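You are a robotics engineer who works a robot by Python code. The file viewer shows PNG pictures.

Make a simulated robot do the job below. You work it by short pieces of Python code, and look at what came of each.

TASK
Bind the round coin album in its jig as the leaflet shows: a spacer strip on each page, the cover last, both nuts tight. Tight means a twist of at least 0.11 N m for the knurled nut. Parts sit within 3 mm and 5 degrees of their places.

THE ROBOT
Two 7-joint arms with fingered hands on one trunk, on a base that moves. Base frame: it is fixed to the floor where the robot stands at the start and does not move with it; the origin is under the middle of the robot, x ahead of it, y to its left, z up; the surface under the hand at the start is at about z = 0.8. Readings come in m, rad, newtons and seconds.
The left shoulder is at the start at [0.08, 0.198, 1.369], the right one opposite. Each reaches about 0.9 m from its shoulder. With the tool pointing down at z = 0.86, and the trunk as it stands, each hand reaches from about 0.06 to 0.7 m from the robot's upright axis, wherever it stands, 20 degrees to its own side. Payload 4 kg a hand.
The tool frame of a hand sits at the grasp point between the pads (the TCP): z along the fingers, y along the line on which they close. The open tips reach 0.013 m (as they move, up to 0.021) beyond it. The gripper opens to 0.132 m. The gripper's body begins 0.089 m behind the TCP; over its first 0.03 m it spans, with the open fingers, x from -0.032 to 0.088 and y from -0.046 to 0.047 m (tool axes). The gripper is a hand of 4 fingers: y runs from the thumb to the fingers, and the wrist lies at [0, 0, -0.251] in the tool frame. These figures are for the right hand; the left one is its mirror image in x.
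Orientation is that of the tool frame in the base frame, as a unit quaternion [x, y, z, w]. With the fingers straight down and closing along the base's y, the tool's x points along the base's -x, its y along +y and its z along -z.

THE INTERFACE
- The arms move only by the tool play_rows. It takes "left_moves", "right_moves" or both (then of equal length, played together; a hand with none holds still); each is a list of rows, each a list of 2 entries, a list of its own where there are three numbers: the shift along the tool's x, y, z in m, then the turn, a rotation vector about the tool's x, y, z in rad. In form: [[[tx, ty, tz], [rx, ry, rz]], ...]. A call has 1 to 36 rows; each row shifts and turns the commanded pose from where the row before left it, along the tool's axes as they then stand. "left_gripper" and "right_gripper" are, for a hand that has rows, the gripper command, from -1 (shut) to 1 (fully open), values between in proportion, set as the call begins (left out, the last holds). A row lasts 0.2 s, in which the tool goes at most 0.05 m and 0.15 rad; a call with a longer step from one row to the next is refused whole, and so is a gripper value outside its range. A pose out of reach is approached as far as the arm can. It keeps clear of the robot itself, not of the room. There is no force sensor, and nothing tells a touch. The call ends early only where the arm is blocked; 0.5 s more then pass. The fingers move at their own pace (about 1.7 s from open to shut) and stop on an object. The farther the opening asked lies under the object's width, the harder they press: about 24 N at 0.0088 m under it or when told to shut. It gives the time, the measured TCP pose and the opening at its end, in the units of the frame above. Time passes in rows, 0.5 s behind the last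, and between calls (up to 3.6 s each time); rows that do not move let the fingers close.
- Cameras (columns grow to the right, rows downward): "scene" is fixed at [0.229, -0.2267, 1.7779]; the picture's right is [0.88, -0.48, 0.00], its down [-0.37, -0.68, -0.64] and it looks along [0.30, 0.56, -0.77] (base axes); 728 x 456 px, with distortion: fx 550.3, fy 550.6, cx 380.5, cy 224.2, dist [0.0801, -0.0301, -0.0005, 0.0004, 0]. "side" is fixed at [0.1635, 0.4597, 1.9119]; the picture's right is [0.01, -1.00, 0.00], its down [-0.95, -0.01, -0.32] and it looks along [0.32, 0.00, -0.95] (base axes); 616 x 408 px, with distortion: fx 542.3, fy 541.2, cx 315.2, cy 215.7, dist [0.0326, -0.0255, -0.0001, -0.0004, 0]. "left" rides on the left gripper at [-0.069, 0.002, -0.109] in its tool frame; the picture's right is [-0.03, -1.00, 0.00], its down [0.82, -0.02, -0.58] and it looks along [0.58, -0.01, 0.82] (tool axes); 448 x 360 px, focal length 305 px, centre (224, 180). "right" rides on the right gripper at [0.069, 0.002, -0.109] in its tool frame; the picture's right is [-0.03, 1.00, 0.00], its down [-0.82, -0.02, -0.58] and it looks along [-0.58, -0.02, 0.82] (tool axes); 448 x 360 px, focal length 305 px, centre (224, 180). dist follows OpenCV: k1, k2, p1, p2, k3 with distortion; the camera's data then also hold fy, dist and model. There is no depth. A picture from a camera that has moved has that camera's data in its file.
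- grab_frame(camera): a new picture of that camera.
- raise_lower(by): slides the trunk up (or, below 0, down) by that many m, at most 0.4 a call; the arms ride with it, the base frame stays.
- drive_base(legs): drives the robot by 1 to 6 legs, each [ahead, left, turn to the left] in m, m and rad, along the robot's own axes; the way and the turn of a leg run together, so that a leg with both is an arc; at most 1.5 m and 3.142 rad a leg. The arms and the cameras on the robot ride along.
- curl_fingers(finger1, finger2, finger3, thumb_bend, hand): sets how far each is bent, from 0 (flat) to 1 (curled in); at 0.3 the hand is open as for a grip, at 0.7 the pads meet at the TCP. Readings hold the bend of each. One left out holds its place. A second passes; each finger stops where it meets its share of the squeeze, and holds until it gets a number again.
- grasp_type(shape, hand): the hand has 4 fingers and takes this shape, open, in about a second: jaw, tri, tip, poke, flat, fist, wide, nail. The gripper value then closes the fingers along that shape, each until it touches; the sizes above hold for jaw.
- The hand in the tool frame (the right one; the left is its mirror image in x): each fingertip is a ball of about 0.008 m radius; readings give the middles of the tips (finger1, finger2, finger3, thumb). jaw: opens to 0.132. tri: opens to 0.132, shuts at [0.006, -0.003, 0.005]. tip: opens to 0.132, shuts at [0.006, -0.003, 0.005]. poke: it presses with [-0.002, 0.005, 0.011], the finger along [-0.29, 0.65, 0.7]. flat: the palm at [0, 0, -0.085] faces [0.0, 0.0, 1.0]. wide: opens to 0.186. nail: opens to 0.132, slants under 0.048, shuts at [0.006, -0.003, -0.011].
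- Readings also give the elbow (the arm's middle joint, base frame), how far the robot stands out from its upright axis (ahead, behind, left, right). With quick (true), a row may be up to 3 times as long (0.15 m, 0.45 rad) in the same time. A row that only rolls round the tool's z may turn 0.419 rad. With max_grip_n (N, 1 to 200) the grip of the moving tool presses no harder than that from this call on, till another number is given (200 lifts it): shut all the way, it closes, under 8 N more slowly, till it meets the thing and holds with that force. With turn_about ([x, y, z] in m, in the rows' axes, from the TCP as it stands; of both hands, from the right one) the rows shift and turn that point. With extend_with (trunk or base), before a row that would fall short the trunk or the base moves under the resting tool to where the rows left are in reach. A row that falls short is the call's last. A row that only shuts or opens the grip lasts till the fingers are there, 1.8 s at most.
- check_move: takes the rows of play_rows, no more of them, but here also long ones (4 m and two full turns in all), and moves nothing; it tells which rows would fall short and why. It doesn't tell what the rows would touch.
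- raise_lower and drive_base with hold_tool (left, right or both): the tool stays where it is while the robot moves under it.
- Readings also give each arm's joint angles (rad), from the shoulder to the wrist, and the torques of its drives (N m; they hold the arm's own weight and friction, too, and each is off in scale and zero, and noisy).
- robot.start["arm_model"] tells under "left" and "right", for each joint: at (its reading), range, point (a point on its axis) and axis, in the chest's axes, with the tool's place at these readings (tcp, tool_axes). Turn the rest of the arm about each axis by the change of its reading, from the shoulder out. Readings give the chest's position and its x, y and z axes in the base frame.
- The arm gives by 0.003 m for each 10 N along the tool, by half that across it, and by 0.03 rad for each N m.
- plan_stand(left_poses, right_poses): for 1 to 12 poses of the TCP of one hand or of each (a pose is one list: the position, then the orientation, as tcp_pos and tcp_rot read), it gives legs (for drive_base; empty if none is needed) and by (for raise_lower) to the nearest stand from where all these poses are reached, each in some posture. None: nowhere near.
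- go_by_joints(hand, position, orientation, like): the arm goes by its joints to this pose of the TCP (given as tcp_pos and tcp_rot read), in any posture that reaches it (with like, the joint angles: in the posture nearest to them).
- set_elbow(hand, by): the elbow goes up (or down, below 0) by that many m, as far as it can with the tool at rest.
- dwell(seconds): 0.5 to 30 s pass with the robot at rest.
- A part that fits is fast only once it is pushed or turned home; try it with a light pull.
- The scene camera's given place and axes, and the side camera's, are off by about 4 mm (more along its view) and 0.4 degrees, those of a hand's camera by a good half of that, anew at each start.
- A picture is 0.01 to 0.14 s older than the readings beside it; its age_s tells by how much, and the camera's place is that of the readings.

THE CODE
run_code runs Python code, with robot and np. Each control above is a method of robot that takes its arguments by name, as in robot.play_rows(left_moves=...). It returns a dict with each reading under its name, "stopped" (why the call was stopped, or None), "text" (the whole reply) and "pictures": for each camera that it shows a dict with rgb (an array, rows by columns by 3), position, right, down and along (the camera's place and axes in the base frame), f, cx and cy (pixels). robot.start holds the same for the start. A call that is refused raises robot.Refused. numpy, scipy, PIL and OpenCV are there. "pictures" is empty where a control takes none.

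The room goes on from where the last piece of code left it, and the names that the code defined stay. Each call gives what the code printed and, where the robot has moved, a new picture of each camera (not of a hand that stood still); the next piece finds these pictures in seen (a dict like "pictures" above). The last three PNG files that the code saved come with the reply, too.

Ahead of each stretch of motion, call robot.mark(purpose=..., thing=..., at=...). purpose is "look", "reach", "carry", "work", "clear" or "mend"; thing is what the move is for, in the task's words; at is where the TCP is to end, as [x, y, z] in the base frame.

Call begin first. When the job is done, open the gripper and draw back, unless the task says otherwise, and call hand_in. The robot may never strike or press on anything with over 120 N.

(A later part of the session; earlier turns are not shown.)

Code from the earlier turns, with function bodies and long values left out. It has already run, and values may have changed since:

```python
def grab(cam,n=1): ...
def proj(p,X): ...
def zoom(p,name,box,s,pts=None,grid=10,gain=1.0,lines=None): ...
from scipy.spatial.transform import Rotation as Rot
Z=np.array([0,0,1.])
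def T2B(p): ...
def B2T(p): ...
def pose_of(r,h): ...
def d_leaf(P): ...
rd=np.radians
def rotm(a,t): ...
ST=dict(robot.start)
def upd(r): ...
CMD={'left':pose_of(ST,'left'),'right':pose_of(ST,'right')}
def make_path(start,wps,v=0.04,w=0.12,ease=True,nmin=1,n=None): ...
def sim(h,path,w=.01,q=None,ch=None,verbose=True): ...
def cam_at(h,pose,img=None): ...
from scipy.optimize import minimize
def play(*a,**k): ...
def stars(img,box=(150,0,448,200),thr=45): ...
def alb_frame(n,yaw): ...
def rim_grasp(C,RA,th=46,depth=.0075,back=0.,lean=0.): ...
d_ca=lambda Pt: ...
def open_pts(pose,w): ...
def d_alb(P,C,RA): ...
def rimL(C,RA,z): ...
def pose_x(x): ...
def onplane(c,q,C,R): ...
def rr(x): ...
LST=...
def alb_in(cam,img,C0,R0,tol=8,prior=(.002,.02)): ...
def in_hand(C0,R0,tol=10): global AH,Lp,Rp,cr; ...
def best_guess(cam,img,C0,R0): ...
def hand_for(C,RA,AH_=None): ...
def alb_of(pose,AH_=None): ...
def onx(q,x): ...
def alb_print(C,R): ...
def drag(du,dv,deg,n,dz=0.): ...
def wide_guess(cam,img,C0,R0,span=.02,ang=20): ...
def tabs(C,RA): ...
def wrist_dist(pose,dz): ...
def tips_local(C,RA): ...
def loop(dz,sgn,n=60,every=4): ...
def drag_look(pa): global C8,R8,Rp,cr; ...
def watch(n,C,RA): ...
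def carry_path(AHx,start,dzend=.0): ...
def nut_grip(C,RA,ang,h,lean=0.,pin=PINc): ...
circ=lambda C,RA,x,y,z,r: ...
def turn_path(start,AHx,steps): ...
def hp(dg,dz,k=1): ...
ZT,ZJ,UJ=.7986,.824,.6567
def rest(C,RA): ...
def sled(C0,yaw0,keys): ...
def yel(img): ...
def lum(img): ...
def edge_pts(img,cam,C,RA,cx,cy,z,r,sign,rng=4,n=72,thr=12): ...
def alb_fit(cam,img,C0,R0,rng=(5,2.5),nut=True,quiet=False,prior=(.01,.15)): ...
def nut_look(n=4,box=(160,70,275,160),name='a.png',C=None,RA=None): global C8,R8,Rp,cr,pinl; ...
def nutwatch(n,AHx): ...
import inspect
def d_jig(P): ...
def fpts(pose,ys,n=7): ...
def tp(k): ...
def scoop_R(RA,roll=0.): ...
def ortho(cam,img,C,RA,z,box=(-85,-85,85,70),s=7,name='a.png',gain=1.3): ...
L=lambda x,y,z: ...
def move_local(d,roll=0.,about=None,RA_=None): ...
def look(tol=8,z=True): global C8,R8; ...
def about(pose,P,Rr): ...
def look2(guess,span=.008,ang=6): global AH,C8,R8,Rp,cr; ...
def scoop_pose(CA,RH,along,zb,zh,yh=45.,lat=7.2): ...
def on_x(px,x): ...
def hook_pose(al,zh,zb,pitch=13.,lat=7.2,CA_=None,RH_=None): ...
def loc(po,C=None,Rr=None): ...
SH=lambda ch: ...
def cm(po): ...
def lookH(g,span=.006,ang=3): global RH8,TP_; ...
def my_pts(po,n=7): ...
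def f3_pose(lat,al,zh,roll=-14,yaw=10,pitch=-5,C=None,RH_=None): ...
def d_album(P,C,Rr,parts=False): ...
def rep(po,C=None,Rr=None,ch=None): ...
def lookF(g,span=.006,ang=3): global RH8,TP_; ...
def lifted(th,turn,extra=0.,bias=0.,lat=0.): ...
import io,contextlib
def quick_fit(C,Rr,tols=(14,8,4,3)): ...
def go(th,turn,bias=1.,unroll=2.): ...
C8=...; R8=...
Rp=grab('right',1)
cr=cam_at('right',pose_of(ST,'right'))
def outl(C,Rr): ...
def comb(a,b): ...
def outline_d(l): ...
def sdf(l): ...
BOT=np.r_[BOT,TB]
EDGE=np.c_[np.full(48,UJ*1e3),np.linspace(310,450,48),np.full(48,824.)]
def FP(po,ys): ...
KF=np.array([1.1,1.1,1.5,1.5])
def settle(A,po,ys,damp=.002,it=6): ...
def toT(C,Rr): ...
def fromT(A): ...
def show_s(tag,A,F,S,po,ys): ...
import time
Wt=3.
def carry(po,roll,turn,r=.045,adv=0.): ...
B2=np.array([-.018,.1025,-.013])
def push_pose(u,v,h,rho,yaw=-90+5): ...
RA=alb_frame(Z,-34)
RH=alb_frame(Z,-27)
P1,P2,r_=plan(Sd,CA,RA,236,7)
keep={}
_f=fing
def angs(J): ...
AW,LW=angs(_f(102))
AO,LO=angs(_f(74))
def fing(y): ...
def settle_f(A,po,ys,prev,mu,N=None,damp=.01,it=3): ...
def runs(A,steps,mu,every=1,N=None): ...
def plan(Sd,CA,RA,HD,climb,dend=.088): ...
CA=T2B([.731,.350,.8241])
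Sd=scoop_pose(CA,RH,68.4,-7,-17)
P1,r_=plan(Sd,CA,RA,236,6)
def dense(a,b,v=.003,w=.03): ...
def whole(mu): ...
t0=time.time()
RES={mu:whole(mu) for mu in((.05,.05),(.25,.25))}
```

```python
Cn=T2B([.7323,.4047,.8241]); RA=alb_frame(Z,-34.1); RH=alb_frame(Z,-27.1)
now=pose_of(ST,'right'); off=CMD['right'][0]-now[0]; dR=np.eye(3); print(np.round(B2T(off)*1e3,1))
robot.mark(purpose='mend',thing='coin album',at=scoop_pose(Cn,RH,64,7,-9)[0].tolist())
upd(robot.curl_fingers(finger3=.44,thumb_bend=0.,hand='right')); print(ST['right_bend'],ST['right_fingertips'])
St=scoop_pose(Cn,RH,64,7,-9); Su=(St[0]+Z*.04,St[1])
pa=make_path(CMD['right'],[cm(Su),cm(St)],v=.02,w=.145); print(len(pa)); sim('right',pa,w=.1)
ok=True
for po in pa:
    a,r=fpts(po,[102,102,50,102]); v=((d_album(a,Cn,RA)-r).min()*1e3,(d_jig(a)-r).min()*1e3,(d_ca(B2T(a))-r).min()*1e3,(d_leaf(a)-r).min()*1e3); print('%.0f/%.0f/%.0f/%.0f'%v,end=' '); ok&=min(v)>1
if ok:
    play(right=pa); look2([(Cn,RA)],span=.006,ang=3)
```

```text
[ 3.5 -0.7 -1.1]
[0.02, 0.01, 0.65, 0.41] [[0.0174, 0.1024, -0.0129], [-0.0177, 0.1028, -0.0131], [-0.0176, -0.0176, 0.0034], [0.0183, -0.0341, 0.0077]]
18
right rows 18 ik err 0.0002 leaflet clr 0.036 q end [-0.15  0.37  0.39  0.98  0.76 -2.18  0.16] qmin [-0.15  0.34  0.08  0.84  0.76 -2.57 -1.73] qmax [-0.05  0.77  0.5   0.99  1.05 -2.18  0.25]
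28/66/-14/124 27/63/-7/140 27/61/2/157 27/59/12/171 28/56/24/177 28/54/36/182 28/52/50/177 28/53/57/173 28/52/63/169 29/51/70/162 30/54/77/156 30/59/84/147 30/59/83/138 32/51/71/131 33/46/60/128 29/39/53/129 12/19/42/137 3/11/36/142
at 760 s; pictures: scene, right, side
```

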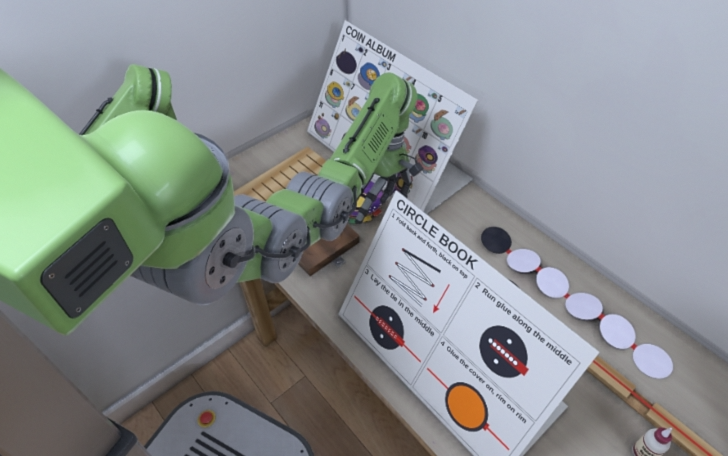

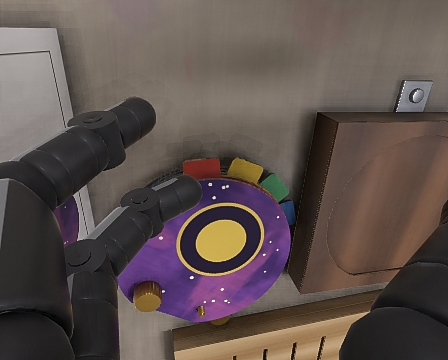

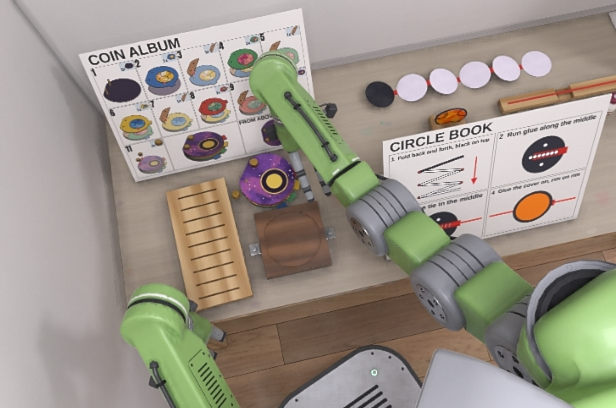

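```python
p,R=CMD['right']
pa=make_path((p,R),[(p+T2B([-.022,.004,.012]),rotm(Z,rd(-8))@R),cm(Su),cm(St)],v=.024,w=.145)
play(right=pa); look2([(Cn,RA)],span=.006,ang=3)
```

```text
right n 18 err mm [-1.9  0.1 -0.9] mrad [-7. -4.  0.] w 0.186 q [-0.157, 0.304, 0.541, 0.812, 0.672, -2.049, 0.089] t 765.3
765.3 [0.02, 0.01, 0.44, 0.01] [[0.0174, 0.1024, -0.0129], [-0.0177, 0.1028, -0.0131], [-0.0178, -0.05, 0.0058], [0.0192, -0.0977, -0.0095]] [-0.48 18.64 13.31 10.28  0.   -0.23  0.09]
18 stars, rms px 0.12 moved mm [-0. -0. -0.] deg [-0. -0. -0.]
album centre [0.7319 0.4044 0.8226] yaw -34.3 normal [ 0.008 -0.003  1.   ]
tilt 0.5 pivot [0.7621 0.4491 0.797 ]
[[-34.2, 60.7, 5.6], [0.6, 65.5, 6.3], [20.0, -86.4, -9.7], [-11.0, -138.1, 5.9]]
at 765 s; pictures: scene, right, side, a.png
```

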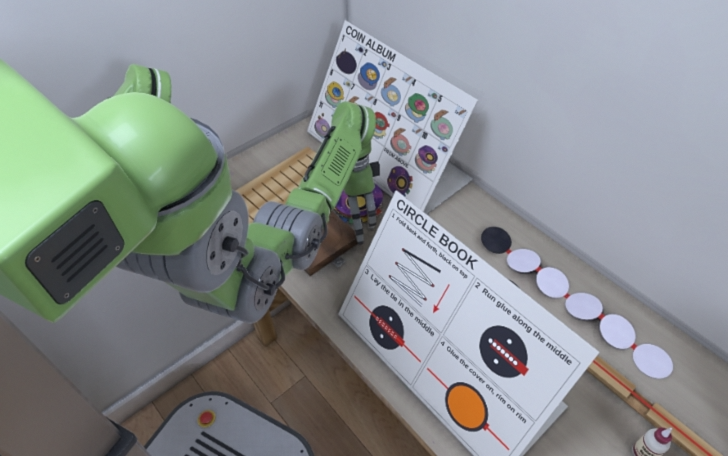

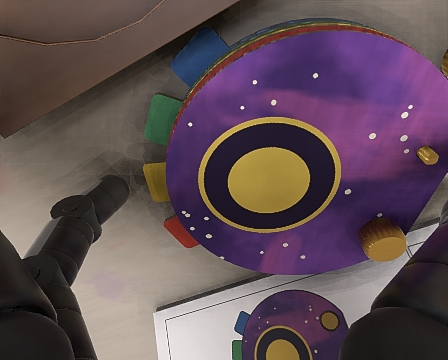

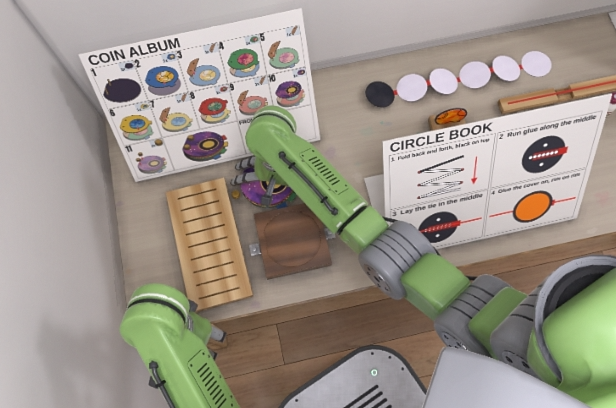

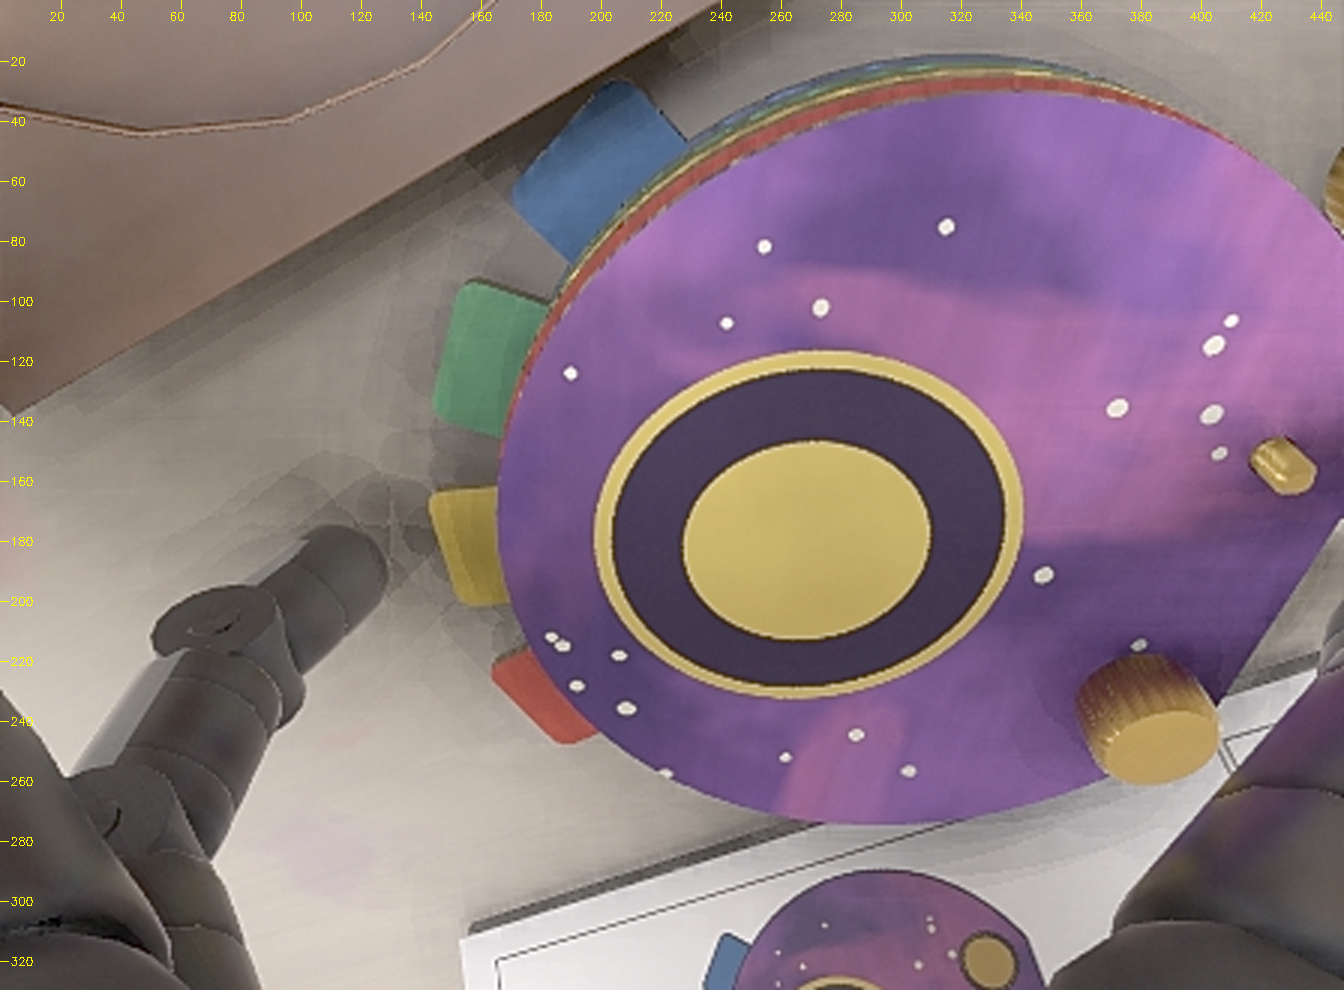

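```python
Cn=C8.copy(); RA=alb_frame(Z,-34.3); RH=alb_frame(Z,-27.3)
now=pose_of(ST,'right'); off=CMD['right'][0]-now[0]; dR=CMD['right'][1]@now[1].T
D=T2B([-.0012,-.052,0]); pa=[]
for s,zb,zh,al in((0,2.5,-12,64),(.03,0,-14,62.3),(.15,-2,-15,63.7),(.33,-4,-15.5,65.6),(.53,-6,-15.5,67.5),(.73,-7,-15.5,68.4),(.9,-7,-15.7,68.4),(1,-7,-16,68.4)):
    po=scoop_pose(Cn+D*s,RH,al,zb,zh,yh=44); pa.append(po); a,r=fpts(po,[102,102,50,98]); P=B2T(a)
    print('jig %.0f nut %.0f rack %.0f'%((d_jig(a)-r).min()*1e3,(comb(np.hypot(P[:,0]-.718,P[:,1]-.4775)-.0092,P[:,2]-.8106)-r).min()*1e3,(comb(comb(.491-P[:,1],P[:,0]-.753),P[:,2]-.83)-r).min()*1e3),end=' | ')
robot.mark(purpose='mend',thing='coin album',at=pa[-1][0].tolist())
play(right=[cm(po) for po in pa]); look2([(Cn+D,RA)],span=.01,ang=9)
```

```text
jig 5 nut 9 rack 9 | jig 6 nut 7 rack 12 | jig 10 nut 7 rack 17 | jig 15 nut 11 rack 24 | jig 22 nut 17 rack 33 | jig 29 nut 25 rack 43 | jig 36 nut 33 rack 52 | jig 40 nut 38 rack 57 | right n 8 err mm [-2.8  0.8  1.6] mrad [-4. -8.  4.] w 0.1861 q [-0.084, 0.234, 0.576, 0.845, 0.677, -2.096, 0.044] t 767.4
767.4 [0.02, 0.01, 0.44, 0.01] [[0.0186, 0.1029, -0.0123], [-0.0177, 0.1028, -0.0131], [-0.0177, -0.0499, 0.0047], [0.0192, -0.0977, -0.0095]] [ 0.42 15.67 11.9   7.78 -0.25 -0.26  0.15]
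2 stars, rms px 0.00 moved mm [-0. -0.  0.] deg [-0. -0.  0.]
album centre [0.7209 0.3494 0.8236] yaw -37.8 normal [-0.066 -0.037  0.997]
tilt 4.3 pivot [0.7555 0.3929 0.8019]
[[-37.2, 69.9, -9.5], [-1.5, 76.6, -10.1], [26.7, -74.5, -9.4], [-0.4, -126.1, 11.9]]
at 768 s; pictures: scene, right, side, a.png
```

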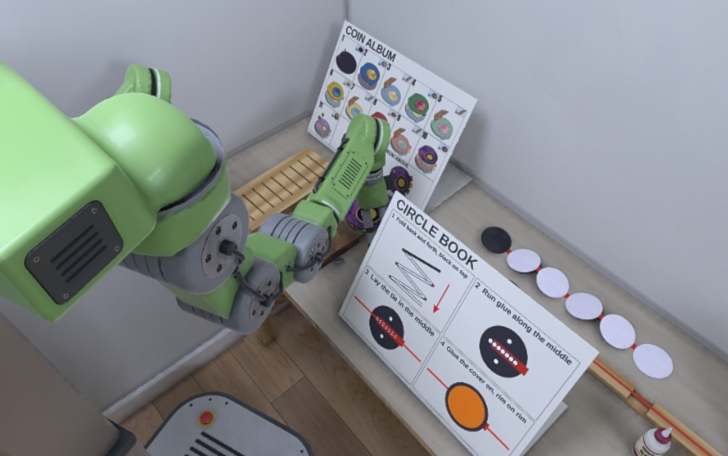

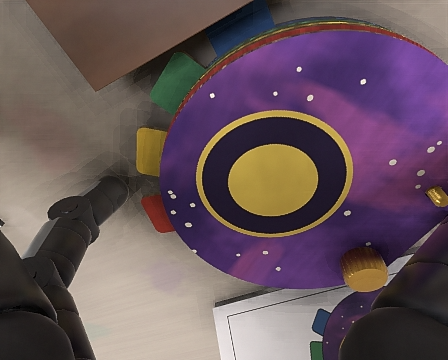

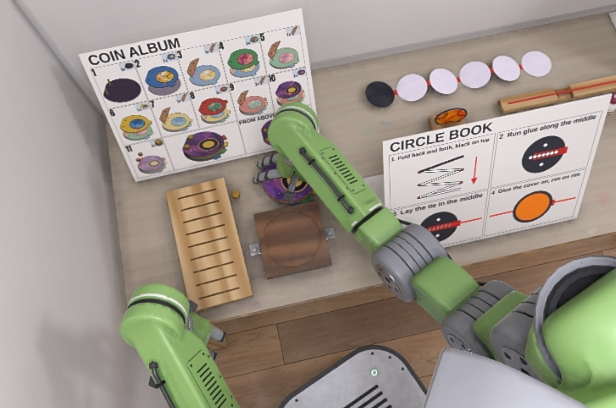

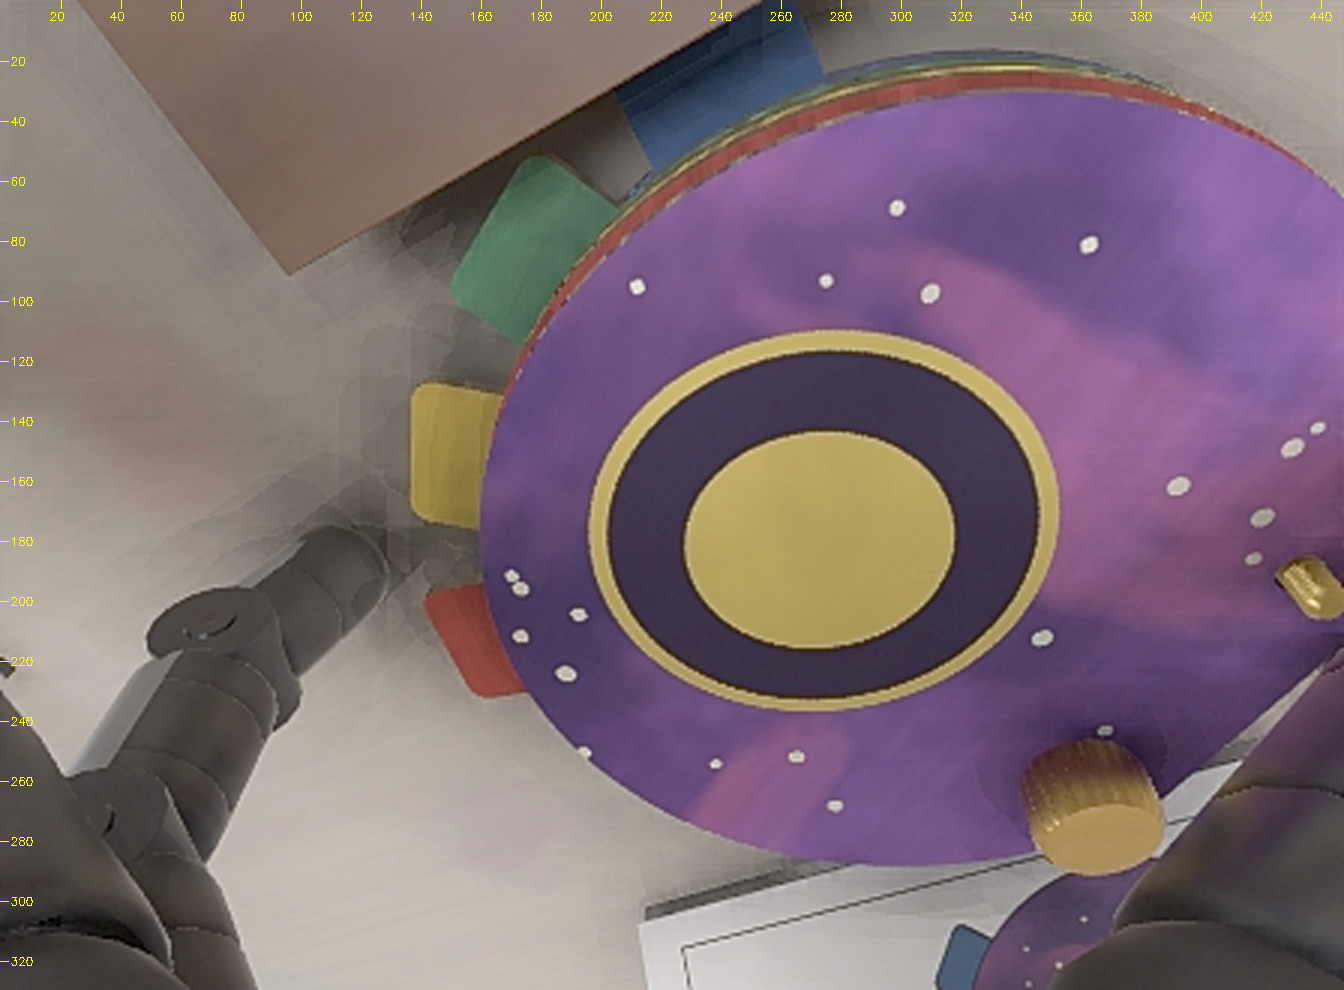

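```python
look2([(Cn+D,alb_frame(Z,-50))],span=.012,ang=6)
p,R=pose_of(ST,'right'); print('err',np.round(B2T(p-CMD['right'][0])*1e3,1)); print(np.round(B2T(np.array(ST['right_fingertips'])@R.T+p),4))
```

```text
767.4 [0.02, 0.01, 0.44, 0.01] [[0.0186, 0.1029, -0.0123], [-0.0177, 0.1028, -0.0131], [-0.0177, -0.0499, 0.0047], [0.0192, -0.0977, -0.0095]] [ 0.42 15.67 11.9   7.78 -0.25 -0.26  0.15]
18 stars, rms px 0.15 moved mm [-0.  0.  0.] deg [-0.  0. -0.]
album centre [0.7279 0.3554 0.8249] yaw -50.1 normal [ 0.008 -0.     1.   ]
tilt 0.5 pivot [0.7691 0.39   0.7991]
[[-51.0, 51.8, -7.0], [-17.6, 65.9, -5.8], [42.4, -75.3, -15.3], [26.7, -133.0, 1.1]]
err [-2.8  0.8  1.6]
[[0.7348 0.4277 0.8179]
 [0.7671 0.4111 0.8188]
 [0.6972 0.2745 0.8099]
 [0.643  0.2496 0.8267]]
at 771 s; pictures: a.png
```

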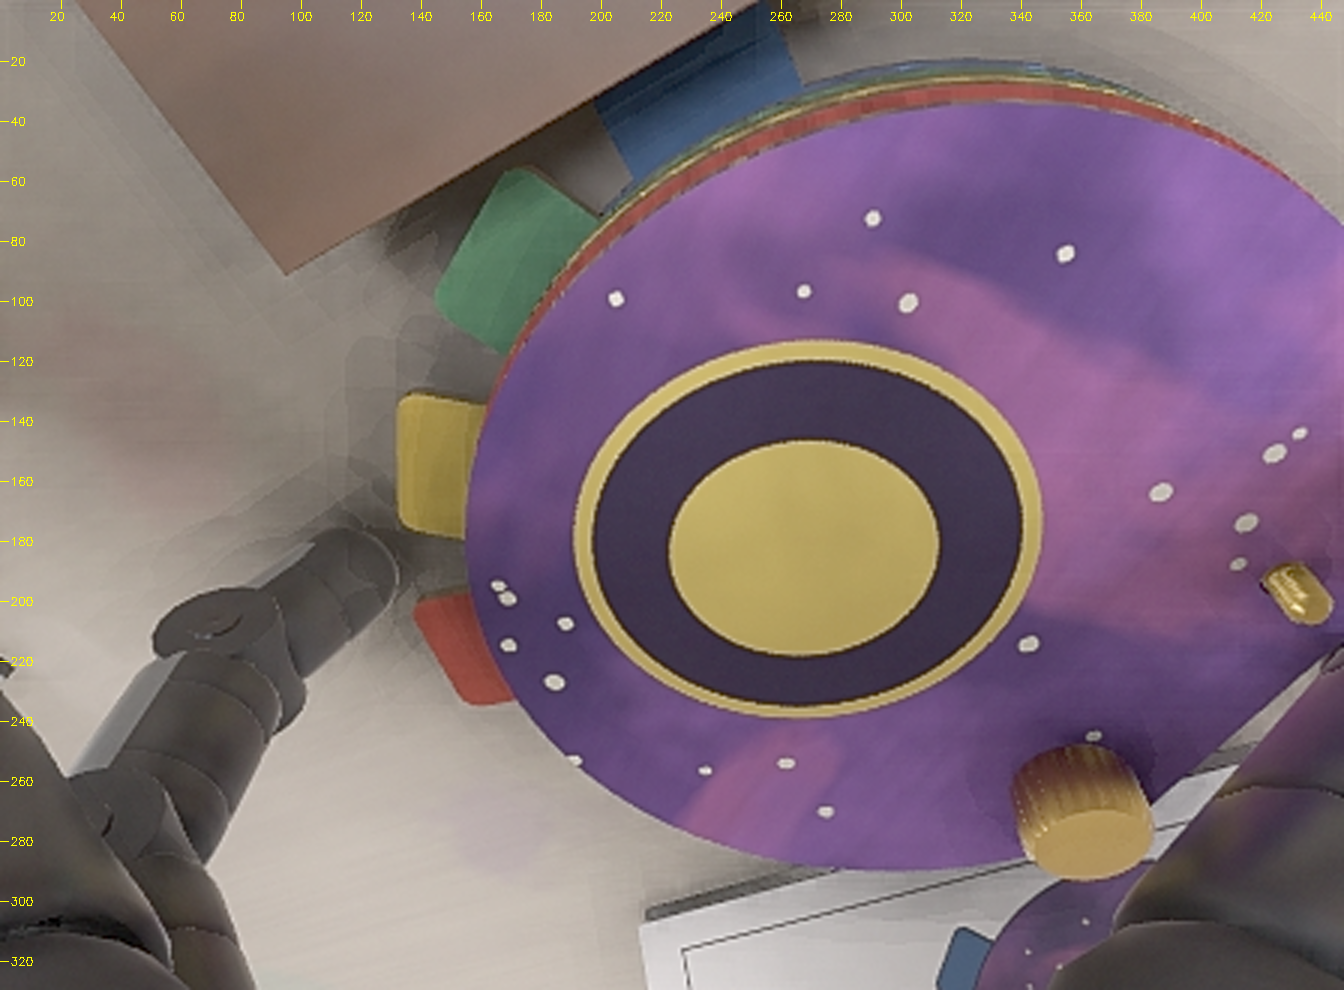

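```python
CA=C8.copy(); RA=alb_frame(Z,-50.1); RH=alb_frame(Z,-43.1)
now=pose_of(ST,'right'); off=CMD['right'][0]-now[0]+Z*.0008; dR=rotm(Z,0.)
pa=[scoop_pose(CA,alb_frame(Z,y),al,zb,zh,yh=44,lat=lat) for y,al,zb,zh,lat in((-29,70.5,-3.5,-13,9),(-34,70.5,-3,-13,8),(-40,70,-3.5,-13.5,7.2),(-43.1,69.5,-5.5,-15.5,7.2),(-43.1,69.5,-7,-16.6,7.2))]
for po in pa:
    a,r=fpts(po,[102,102,50,98]); D_=(d_album(a,CA,RA,True)-r)*1e3; print('body %.1f tabs %.1f jig %.0f leaflet %.0f table %.1f'%(D_[0].min(),D_[1:5].min(),(d_jig(a)-r).min()*1e3,(d_ca(B2T(a))-r).min()*1e3,(a[:,2]-r).min()*1e3-(CA[2]-.0255)*1e3))
robot.mark(purpose='mend',thing='coin album',at=pa[-1][0].tolist())
play(right=[cm(po) for po in pa]); look2([(CA,RA)],span=.006,ang=6)
p,R=pose_of(ST,'right'); print(np.round(B2T(np.array(ST['right_fingertips'])@R.T+p),4))
```

```text
body 1.7 tabs 4.3 jig 38 leaflet 33 table 5.1
body 2.6 tabs 2.9 jig 32 leaflet 29 table 5.0
body 2.4 tabs 4.1 jig 24 leaflet 25 table 4.5
body 0.7 tabs 4.9 jig 19 leaflet 22 table 2.5
body -0.2 tabs 5.1 jig 18 leaflet 21 table 1.5
right n 5 err mm [-2.1  1.4  0.5] mrad [-2. -9.  1.] w 0.1856 q [-0.105, 0.216, 0.614, 0.834, 0.702, -2.121, 0.354] t 772.9
772.9 [0.02, 0.01, 0.44, 0.01] [[0.0179, 0.1023, -0.0129], [-0.0177, 0.1028, -0.0131], [-0.0177, -0.0499, 0.0047], [0.0192, -0.0977, -0.0095]] [ 0.12 17.38 12.84  9.39 -0.06 -0.11  0.06]
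18 stars, rms px 0.13 moved mm [ 0. -0. -0.] deg [-0.  0. -0.]
album centre [0.7289 0.3556 0.8234] yaw -50.4 normal [ 0.005 -0.007  1.   ]
tilt 0.5 pivot [0.7703 0.3902 0.7979]
[[-37.8, 64.9, -5.9], [-2.6, 70.0, -5.2], [17.2, -82.2, -14.5], [-13.6, -133.5, 1.7]]
[[0.7548 0.4262 0.8178]
 [0.7811 0.4022 0.8183]
 [0.6764 0.2901 0.8087]
 [0.6173 0.2811 0.8252]]
at 773 s; pictures: scene, right, side, a.png
```

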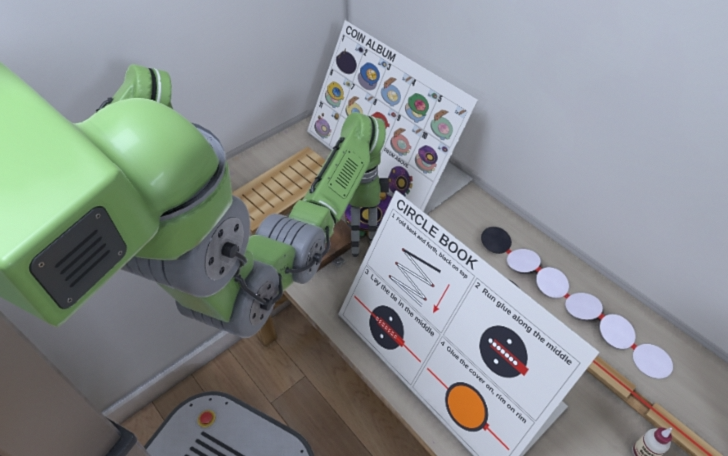

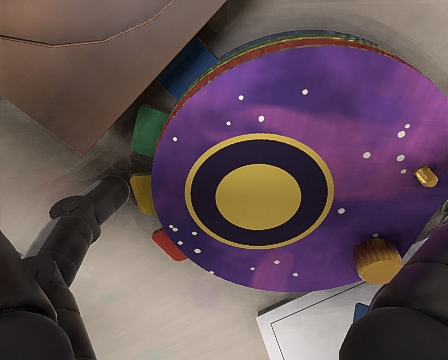

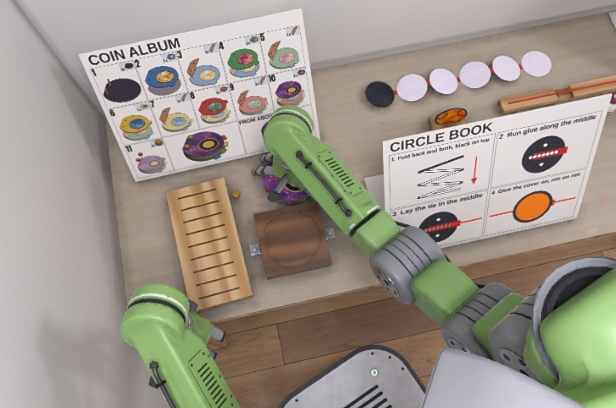

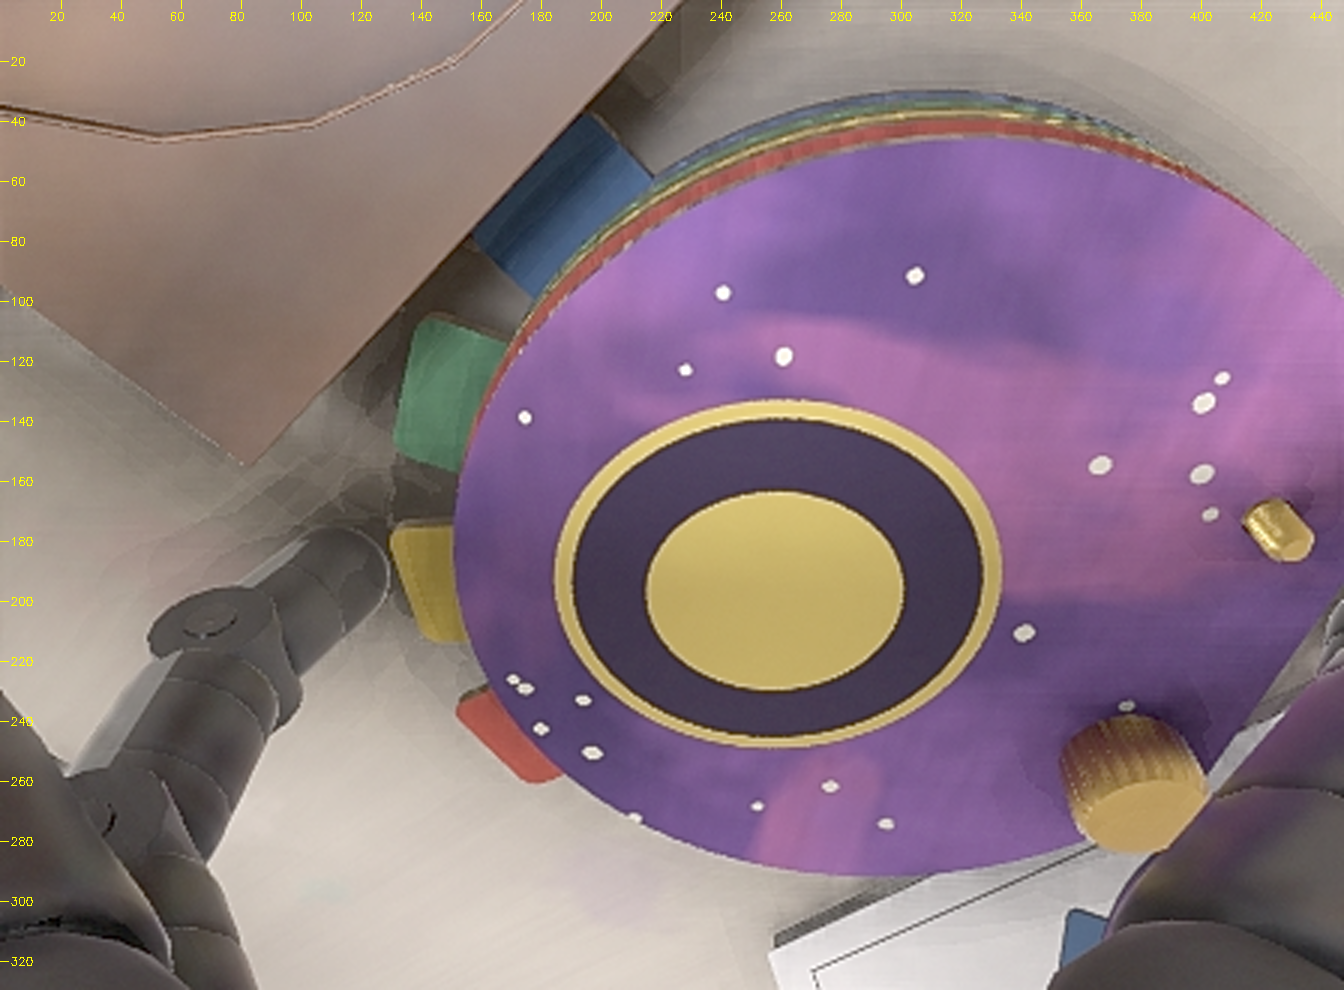

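```python
CA=C8.copy(); RA=alb_frame(Z,-50.4); RH=alb_frame(Z,-43.4)
p,R=CMD['right']; Sd=(p-Z*.0025,R)
robot.mark(purpose='mend',thing='coin album',at=Sd[0].tolist())
play(right=[Sd])
def qf(C,Rr,tols=(12,7,4,3)):
    global C8,R8,Rp,cr
    Rp=grab('right',1); p,R=pose_of(ST,'right'); cr=cam_at('right',(p,R))
    with contextlib.redirect_stdout(io.StringIO()):
        for tol in tols: C,Rr=alb_in(cr,Rp,C,Rr,tol=tol,prior=(.005,.15))
    S=stars(Rp); n=int((np.linalg.norm(proj(cr,C+LST@Rr.T)[:,None]-S[None],axis=2).min(1)<.7).sum())
    l=((np.array(ST['right_fingertips'])@R.T+p-C)@Rr)*1e3; x=B2T(Rr[:,0]); C8,R8=C,Rr
    print('t',ST['time'],'stars',n,'c',np.round(B2T(C),4),'tilt %.1f yaw %.1f'%(np.degrees(np.arccos(Rr[2,2])),np.degrees(np.arctan2(x[1],x[0]))),'tips',np.round(l[:3],1).tolist(),'\n   bend',ST['right_bend'],'f3',ST['right_fingertips'][2],'dz %.1f'%((p-CMD['right'][0])[2]*1e3),'tq',np.round(ST['right_joint torques'],1)[[1,3]]); return n,l
n,l=qf(C8,R8)
upd(robot.curl_fingers(finger3=.53,hand='right'))
n,l=qf(C8,R8)
zoom(Rp,'a.png',(0,0,448,330),3,grid=20,gain=1.6)
```

```text
right n 1 err mm [-1.5  1.7  3.1] mrad [-9. -5.  3.] w 0.1856 q [-0.106, 0.227, 0.607, 0.824, 0.696, -2.119, 0.354] t 773.5
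t 773.5 stars 18 c [0.7289 0.3557 0.8235] tilt 0.6 yaw -50.3 tips [[-37.7, 65.6, -6.5], [-2.4, 70.6, -5.6], [18.2, -82.5, -15.6]] 
   bend [0.02, 0.01, 0.44, 0.01] f3 [-0.0184, -0.0508, 0.006] dz 3.1 tq [13.9  6.6]
t 774.4 stars 18 c [0.729  0.3556 0.8235] tilt 0.6 yaw -50.5 tips [[-37.6, 65.6, -6.9], [-2.4, 70.6, -6.0], [18.2, -82.5, -15.2]] 
   bend [0.02, 0.01, 0.44, 0.01] f3 [-0.0184, -0.0508, 0.006] dz 3.2 tq [13.8  6.7]
at 774 s; pictures: scene, side, a.png
```

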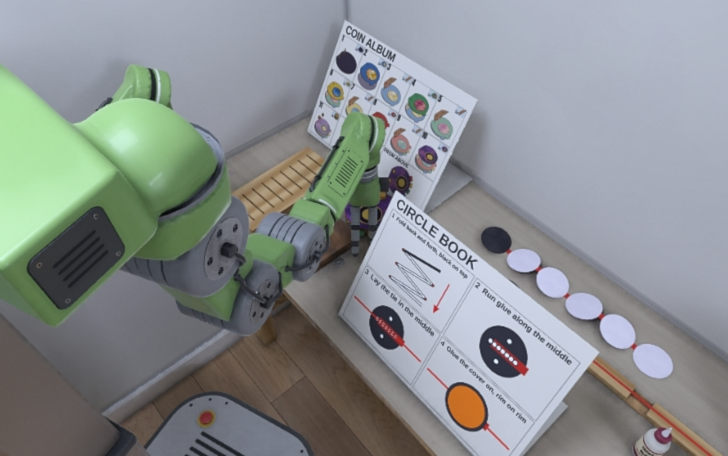

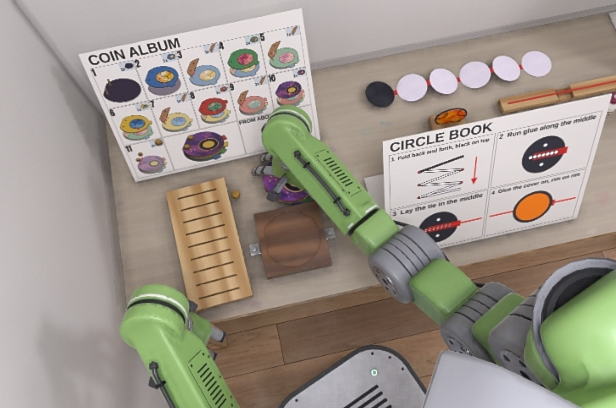

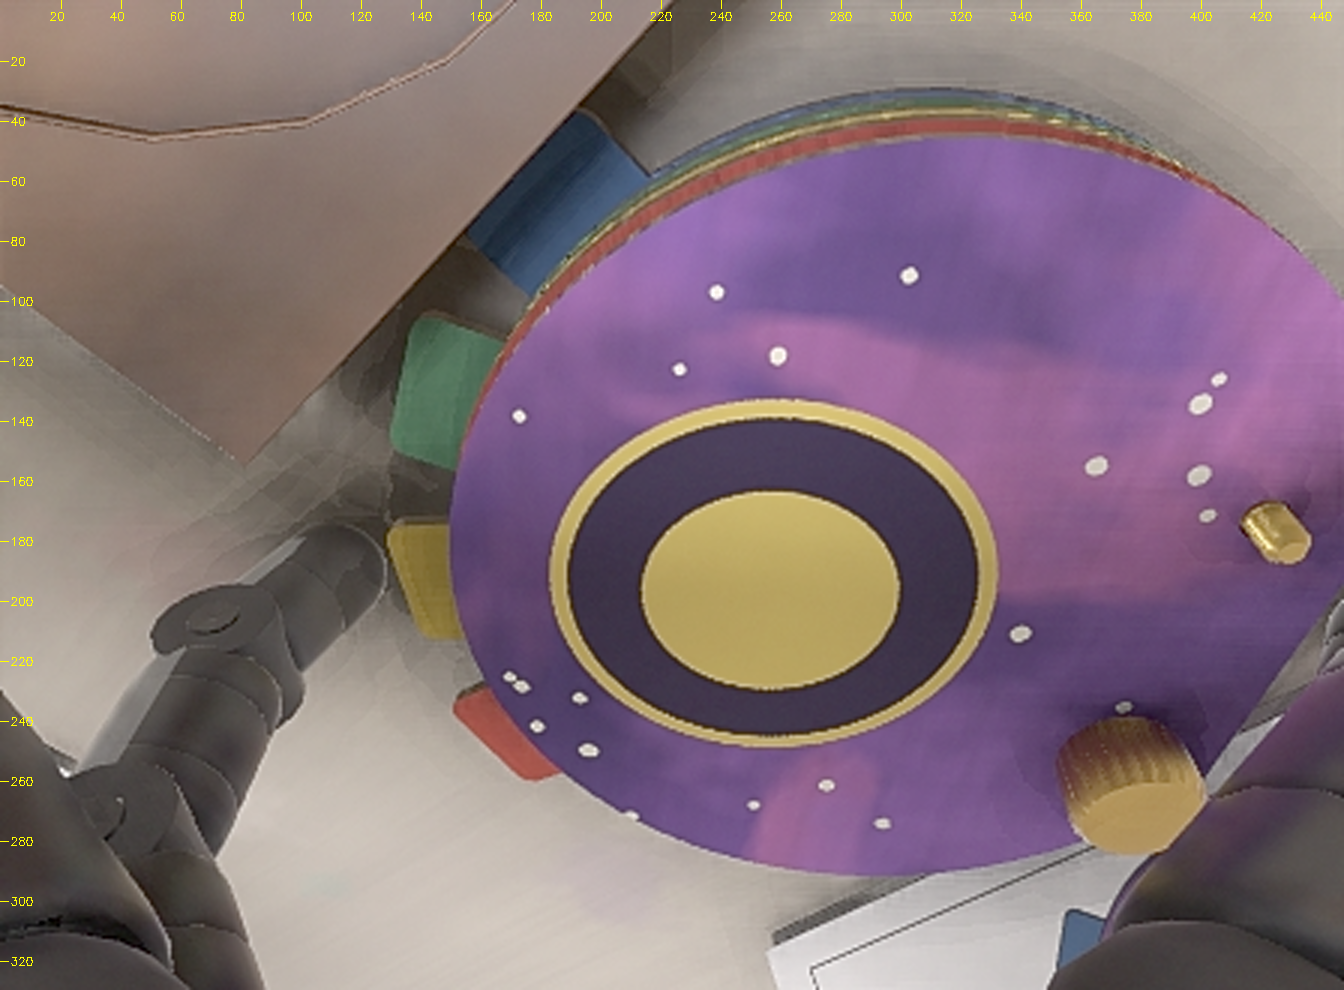

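```python
upd(robot.curl_fingers(finger3=.42,hand='right'))
p,R=CMD['right']; play(right=[(p+Z*.005,R)]); print(ST['right_bend'],ST['right_fingertips'])
src=inspect.getsource(settle_f).replace('+.003)','+EPS2)'); exec(src); EPS2=.003
def scoop2(CA,RA,psi,lat,along,zb,zh,pitch,yh=42):
    RH=RA@rotm(Z,rd(psi-90)); p,R=scoop_pose(CA,RH,along,zb,zh,yh=yh,lat=lat); b=p+R@B2; h=p+R@np.array([-.018,-yh*1e-3,.005]); ax=(b-h)/np.linalg.norm(b-h)
    return about((p,R),b,rotm(ax,rd(pitch)))
CA=T2B([.7289,.3556,.8241]); RA=alb_frame(Z,-50.4); t0=time.time()
for psi,lat,pitch in((119,14,5),(119,14,0),(117,16,5),(122,12,3)):
    Sd=scoop2(CA,RA,psi,lat,68,-7,-13.5,pitch); A=toT(CA,RA); print(psi,lat,pitch)
    for yh in(46,40,35,30): 
        A,F,S=settle(A,Sd,[102,102,yh,102],damp=.005,it=8)
        if yh in(46,30): show_s(yh,A,F,S,Sd,[102,102,yh,102])
print(time.time()-t0)
```

```text
right n 1 err mm [-1.9  0.4  0.3] mrad [-3. -6.  1.] w 0.1856 q [-0.105, 0.215, 0.621, 0.834, 0.707, -2.128, 0.358] t 776.4
[0.02, 0.01, 0.46, 0.01] [[0.0179, 0.1023, -0.0129], [-0.0177, 0.1028, -0.0131], [-0.0181, -0.0476, 0.0077], [0.0192, -0.0977, -0.0095]]
119 14 5
46 c [729. 355. 824.] tilt 0.0 yaw -50 f1 [-53  50  -4] f2 [-21  67  -7] f3 [ 51 -64 -13] F [0. 0. 0. 0.] parts [0. 0. 0. 0. 0. 0. 0.] tab/jig [3. 0.]
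30 c [729. 358. 826.] tilt 2.3 yaw -35 f1 [-36  59  -3] f2 [-1 67 -6] f3 [ 30 -62 -19] F [1.7 0.6 4.7 0. ] parts [2.3 0.  0.  2.1 2.6 0.  0. ] tab/jig [3. 0.]
119 14 0
46 c [728. 353. 824.] tilt 0.0 yaw -50 f1 [-54  52  -7] f2 [-22  69  -7] f3 [ 49 -63 -13] F [0. 0. 0. 0.] parts [0. 0. 0. 0. 0. 0. 0.] tab/jig [3. 0.]
30 c [729. 358. 828.] tilt 4.5 yaw -42 f1 [-44  55  -6] f2 [-10  68  -6] f3 [ 37 -57 -24] F [2.8 1.  3.4 0. ] parts [4.4 0.  0.  0.  2.9 0.  0. ] tab/jig [3.7 0.5]
117 16 5
46 c [729. 355. 824.] tilt 0.0 yaw -50 f1 [-49  52  -4] f2 [-17  68  -7] f3 [ 51 -65 -13] F [0. 0. 0. 0.] parts [0. 0. 0. 0. 0. 0. 0.] tab/jig [3. 0.]
30 c [729. 359. 826.] tilt 2.2 yaw -45 f1 [-41  53  -3] f2 [-8 67 -7] f3 [ 41 -57 -19] F [3.3 1.  3.3 0. ] parts [4.3 0.  0.  0.  3.3 0.  0. ] tab/jig [4.2 0.6]
122 12 3
46 c [728. 353. 824.] tilt 0.0 yaw -49 f1 [-57  48  -5] f2 [-26  67  -7] f3 [ 50 -62 -13] F [0. 0. 0. 0.] parts [0. 0. 0. 0. 0. 0. 0.] tab/jig [3. 0.]
30 c [728. 358. 826.] tilt 2.2 yaw -33 f1 [-38  58  -5] f2 [-4 67 -6] f3 [ 30 -61 -19] F [1.7 0.7 5.3 0. ] parts [2.4 0.  0.  2.5 2.8 0.  0. ] tab/jig [3.1 0.2]
11.597117900848389
at 776 s; pictures: scene, side
```

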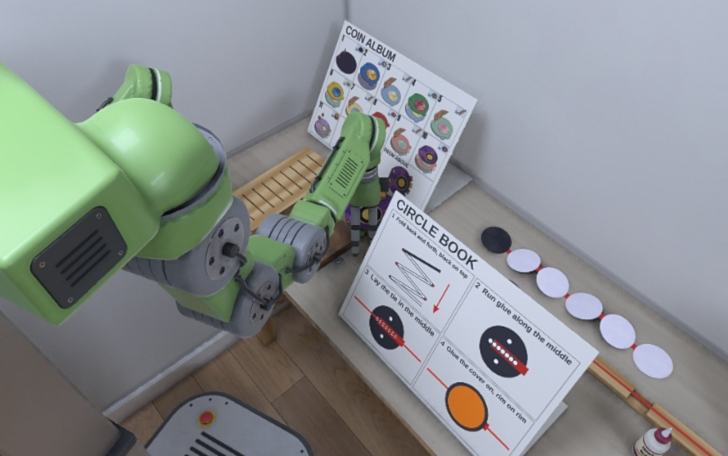

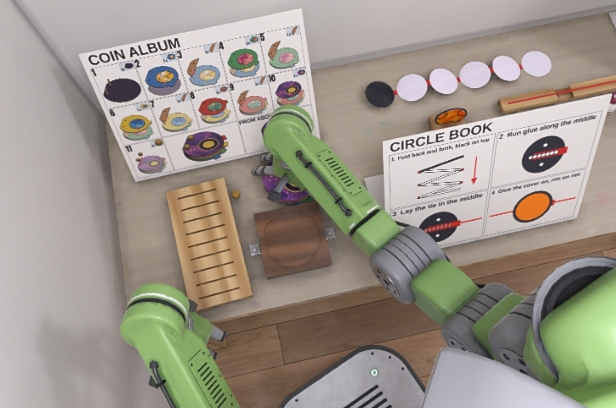

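```python
Cx=T2B([.76,.3556,.8241]); t0=time.time()
for psi,lat,pitch in((112,20,6),(112,20,10),(110,22,6),(113,17,6),(108,18,5),(104,14,3)):
    Sd=scoop2(Cx,RA,psi,lat,66.5,-7,-14,pitch); A=toT(Cx,RA); print(psi,lat,pitch)
    for yh in(46,40,35,30,26): 
        A,F,S=settle(A,Sd,[102,102,yh,102],damp=.004,it=8)
        if yh in(46,35,26): show_s(yh,A,F,S,Sd,[102,102,yh,102])
print(time.time()-t0)
```

```text
112 20 6
46 c [759. 353. 824.] tilt 0.0 yaw -50 f1 [-41  57  -3] f2 [-8 71 -7] f3 [ 48 -68 -13] F [0. 0. 0. 0.] parts [0. 0. 0. 0. 0. 0. 0.] tab/jig [3. 0.]
35 c [750. 353. 824.] tilt 0.0 yaw -58 f1 [-43  60  -3] f2 [-12  78  -7] f3 [ 56 -43 -14] F [0. 0. 0. 0.] parts [0. 0. 0. 0. 0. 0. 0.] tab/jig [3. 0.]
26 c [746. 358. 824.] tilt 0.0 yaw -59 f1 [-37  60  -3] f2 [-7 78 -7] f3 [ 58 -34 -15] F [0. 0. 0. 0.] parts [0. 0. 0. 0. 0. 0. 0.] tab/jig [3. 0.]
112 20 10
46 c [760. 355. 824.] tilt 0.0 yaw -50 f1 [-39  56  -1] f2 [-7 70 -7] f3 [ 49 -69 -13] F [0. 0. 0. 0.] parts [0. 0. 0. 0. 0. 0. 0.] tab/jig [3. 0.]
35 c [748. 360. 824.] tilt 0.0 yaw -49 f1 [-26  63  -1] f2 [ 7 75 -7] f3 [ 55 -55 -14] F [0. 0. 0. 0.] parts [0. 0. 0. 0. 0. 0. 0.] tab/jig [3. 0.]
26 c [745. 362. 824.] tilt 0.0 yaw -51 f1 [-26  63  -1] f2 [ 7 77 -7] f3 [ 56 -43 -15] F [0. 0. 0. 0.] parts [0. 0. 0. 0. 0. 0. 0.] tab/jig [3. 0.]
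110 22 6
46 c [759. 353. 824.] tilt 0.0 yaw -51 f1 [-37  60  -3] f2 [-4 72 -7] f3 [ 48 -68 -13] F [0. 0. 0. 0.] parts [0. 0. 0. 0. 0. 0. 0.] tab/jig [3. 0.]
35 c [750. 352. 824.] tilt 0.0 yaw -59 f1 [-42  62  -3] f2 [-10  79  -7] f3 [ 56 -42 -14] F [0. 0. 0. 0.] parts [0. 0. 0. 0. 0. 0. 0.] tab/jig [3. 0.]
26 c [748. 358. 824.] tilt 0.0 yaw -60 f1 [-36  61  -3] f2 [-5 78 -7] f3 [ 58 -35 -15] F [0. 0. 0. 0.] parts [0. 0. 0. 0. 0. 0. 0.] tab/jig [3. 0.]
113 17 6
46 c [760. 354. 824.] tilt 0.0 yaw -50 f1 [-44  55  -3] f2 [-11  69  -7] f3 [ 47 -69 -13] F [0. 0. 0. 0.] parts [0. 0. 0. 0. 0. 0. 0.] tab/jig [3. 0.]
35 c [745. 355. 824.] tilt 0.0 yaw -55 f1 [-40  62  -3] f2 [-8 79 -7] f3 [ 57 -43 -14] F [0. 0. 0. 0.] parts [0. 0. 0. 0. 0. 0. 0.] tab/jig [3. 0.]
26 c [743. 359. 824.] tilt 0.0 yaw -56 f1 [-35  61  -3] f2 [-4 78 -7] f3 [ 58 -36 -15] F [0. 0. 0. 0.] parts [0. 0. 0. 0. 0. 0. 0.] tab/jig [3. 0.]
108 18 5
46 c [759. 354. 824.] tilt 0.0 yaw -50 f1 [-39  59  -4] f2 [-5 70 -7] f3 [ 42 -72 -13] F [0. 0. 0. 0.] parts [0. 0. 0. 0. 0. 0. 0.] tab/jig [3. 0.]
35 c [746. 357. 824.] tilt 0.0 yaw -60 f1 [-39  62  -4] f2 [-7 79 -7] f3 [ 57 -44 -14] F [0. 0. 0. 0.] parts [0. 0. 0. 0. 0. 0. 0.] tab/jig [3. 0.]
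26 c [743. 360. 824.] tilt 0.0 yaw -61 f1 [-35  62  -4] f2 [-3 79 -7] f3 [ 58 -35 -15] F [0. 0. 0. 0.] parts [0. 0. 0. 0. 0. 0. 0.] tab/jig [3. 0.]
104 14 3
46 c [760. 354. 824.] tilt 0.0 yaw -50 f1 [-38  60  -5] f2 [-3 69 -7] f3 [ 33 -76 -13] F [0. 0. 0. 0.] parts [0. 0. 0. 0. 0. 0. 0.] tab/jig [3. 0.]
35 c [760. 356. 824.] tilt 0.0 yaw -51 f1 [-38  58  -5] f2 [-4 67 -7] f3 [ 32 -66 -14] F [1.7 0.5 3.3 0. ] parts [2.2 0.  0.  1.5 1.9 0.  0. ] tab/jig [3.6 0. ]
26 c [760. 358. 824.] tilt 0.0 yaw -49 f1 [-35  58  -5] f2 [ 0 66 -7] f3 [ 29 -60 -15] F [ 3.4  1.5 10.2  0. ] parts [6.4 0.  0.  4.2 4.3 0.  0.1] tab/jig [5.1 0. ]
9.142574787139893
at 776 s; pictures: none, as the robot has not moved
```

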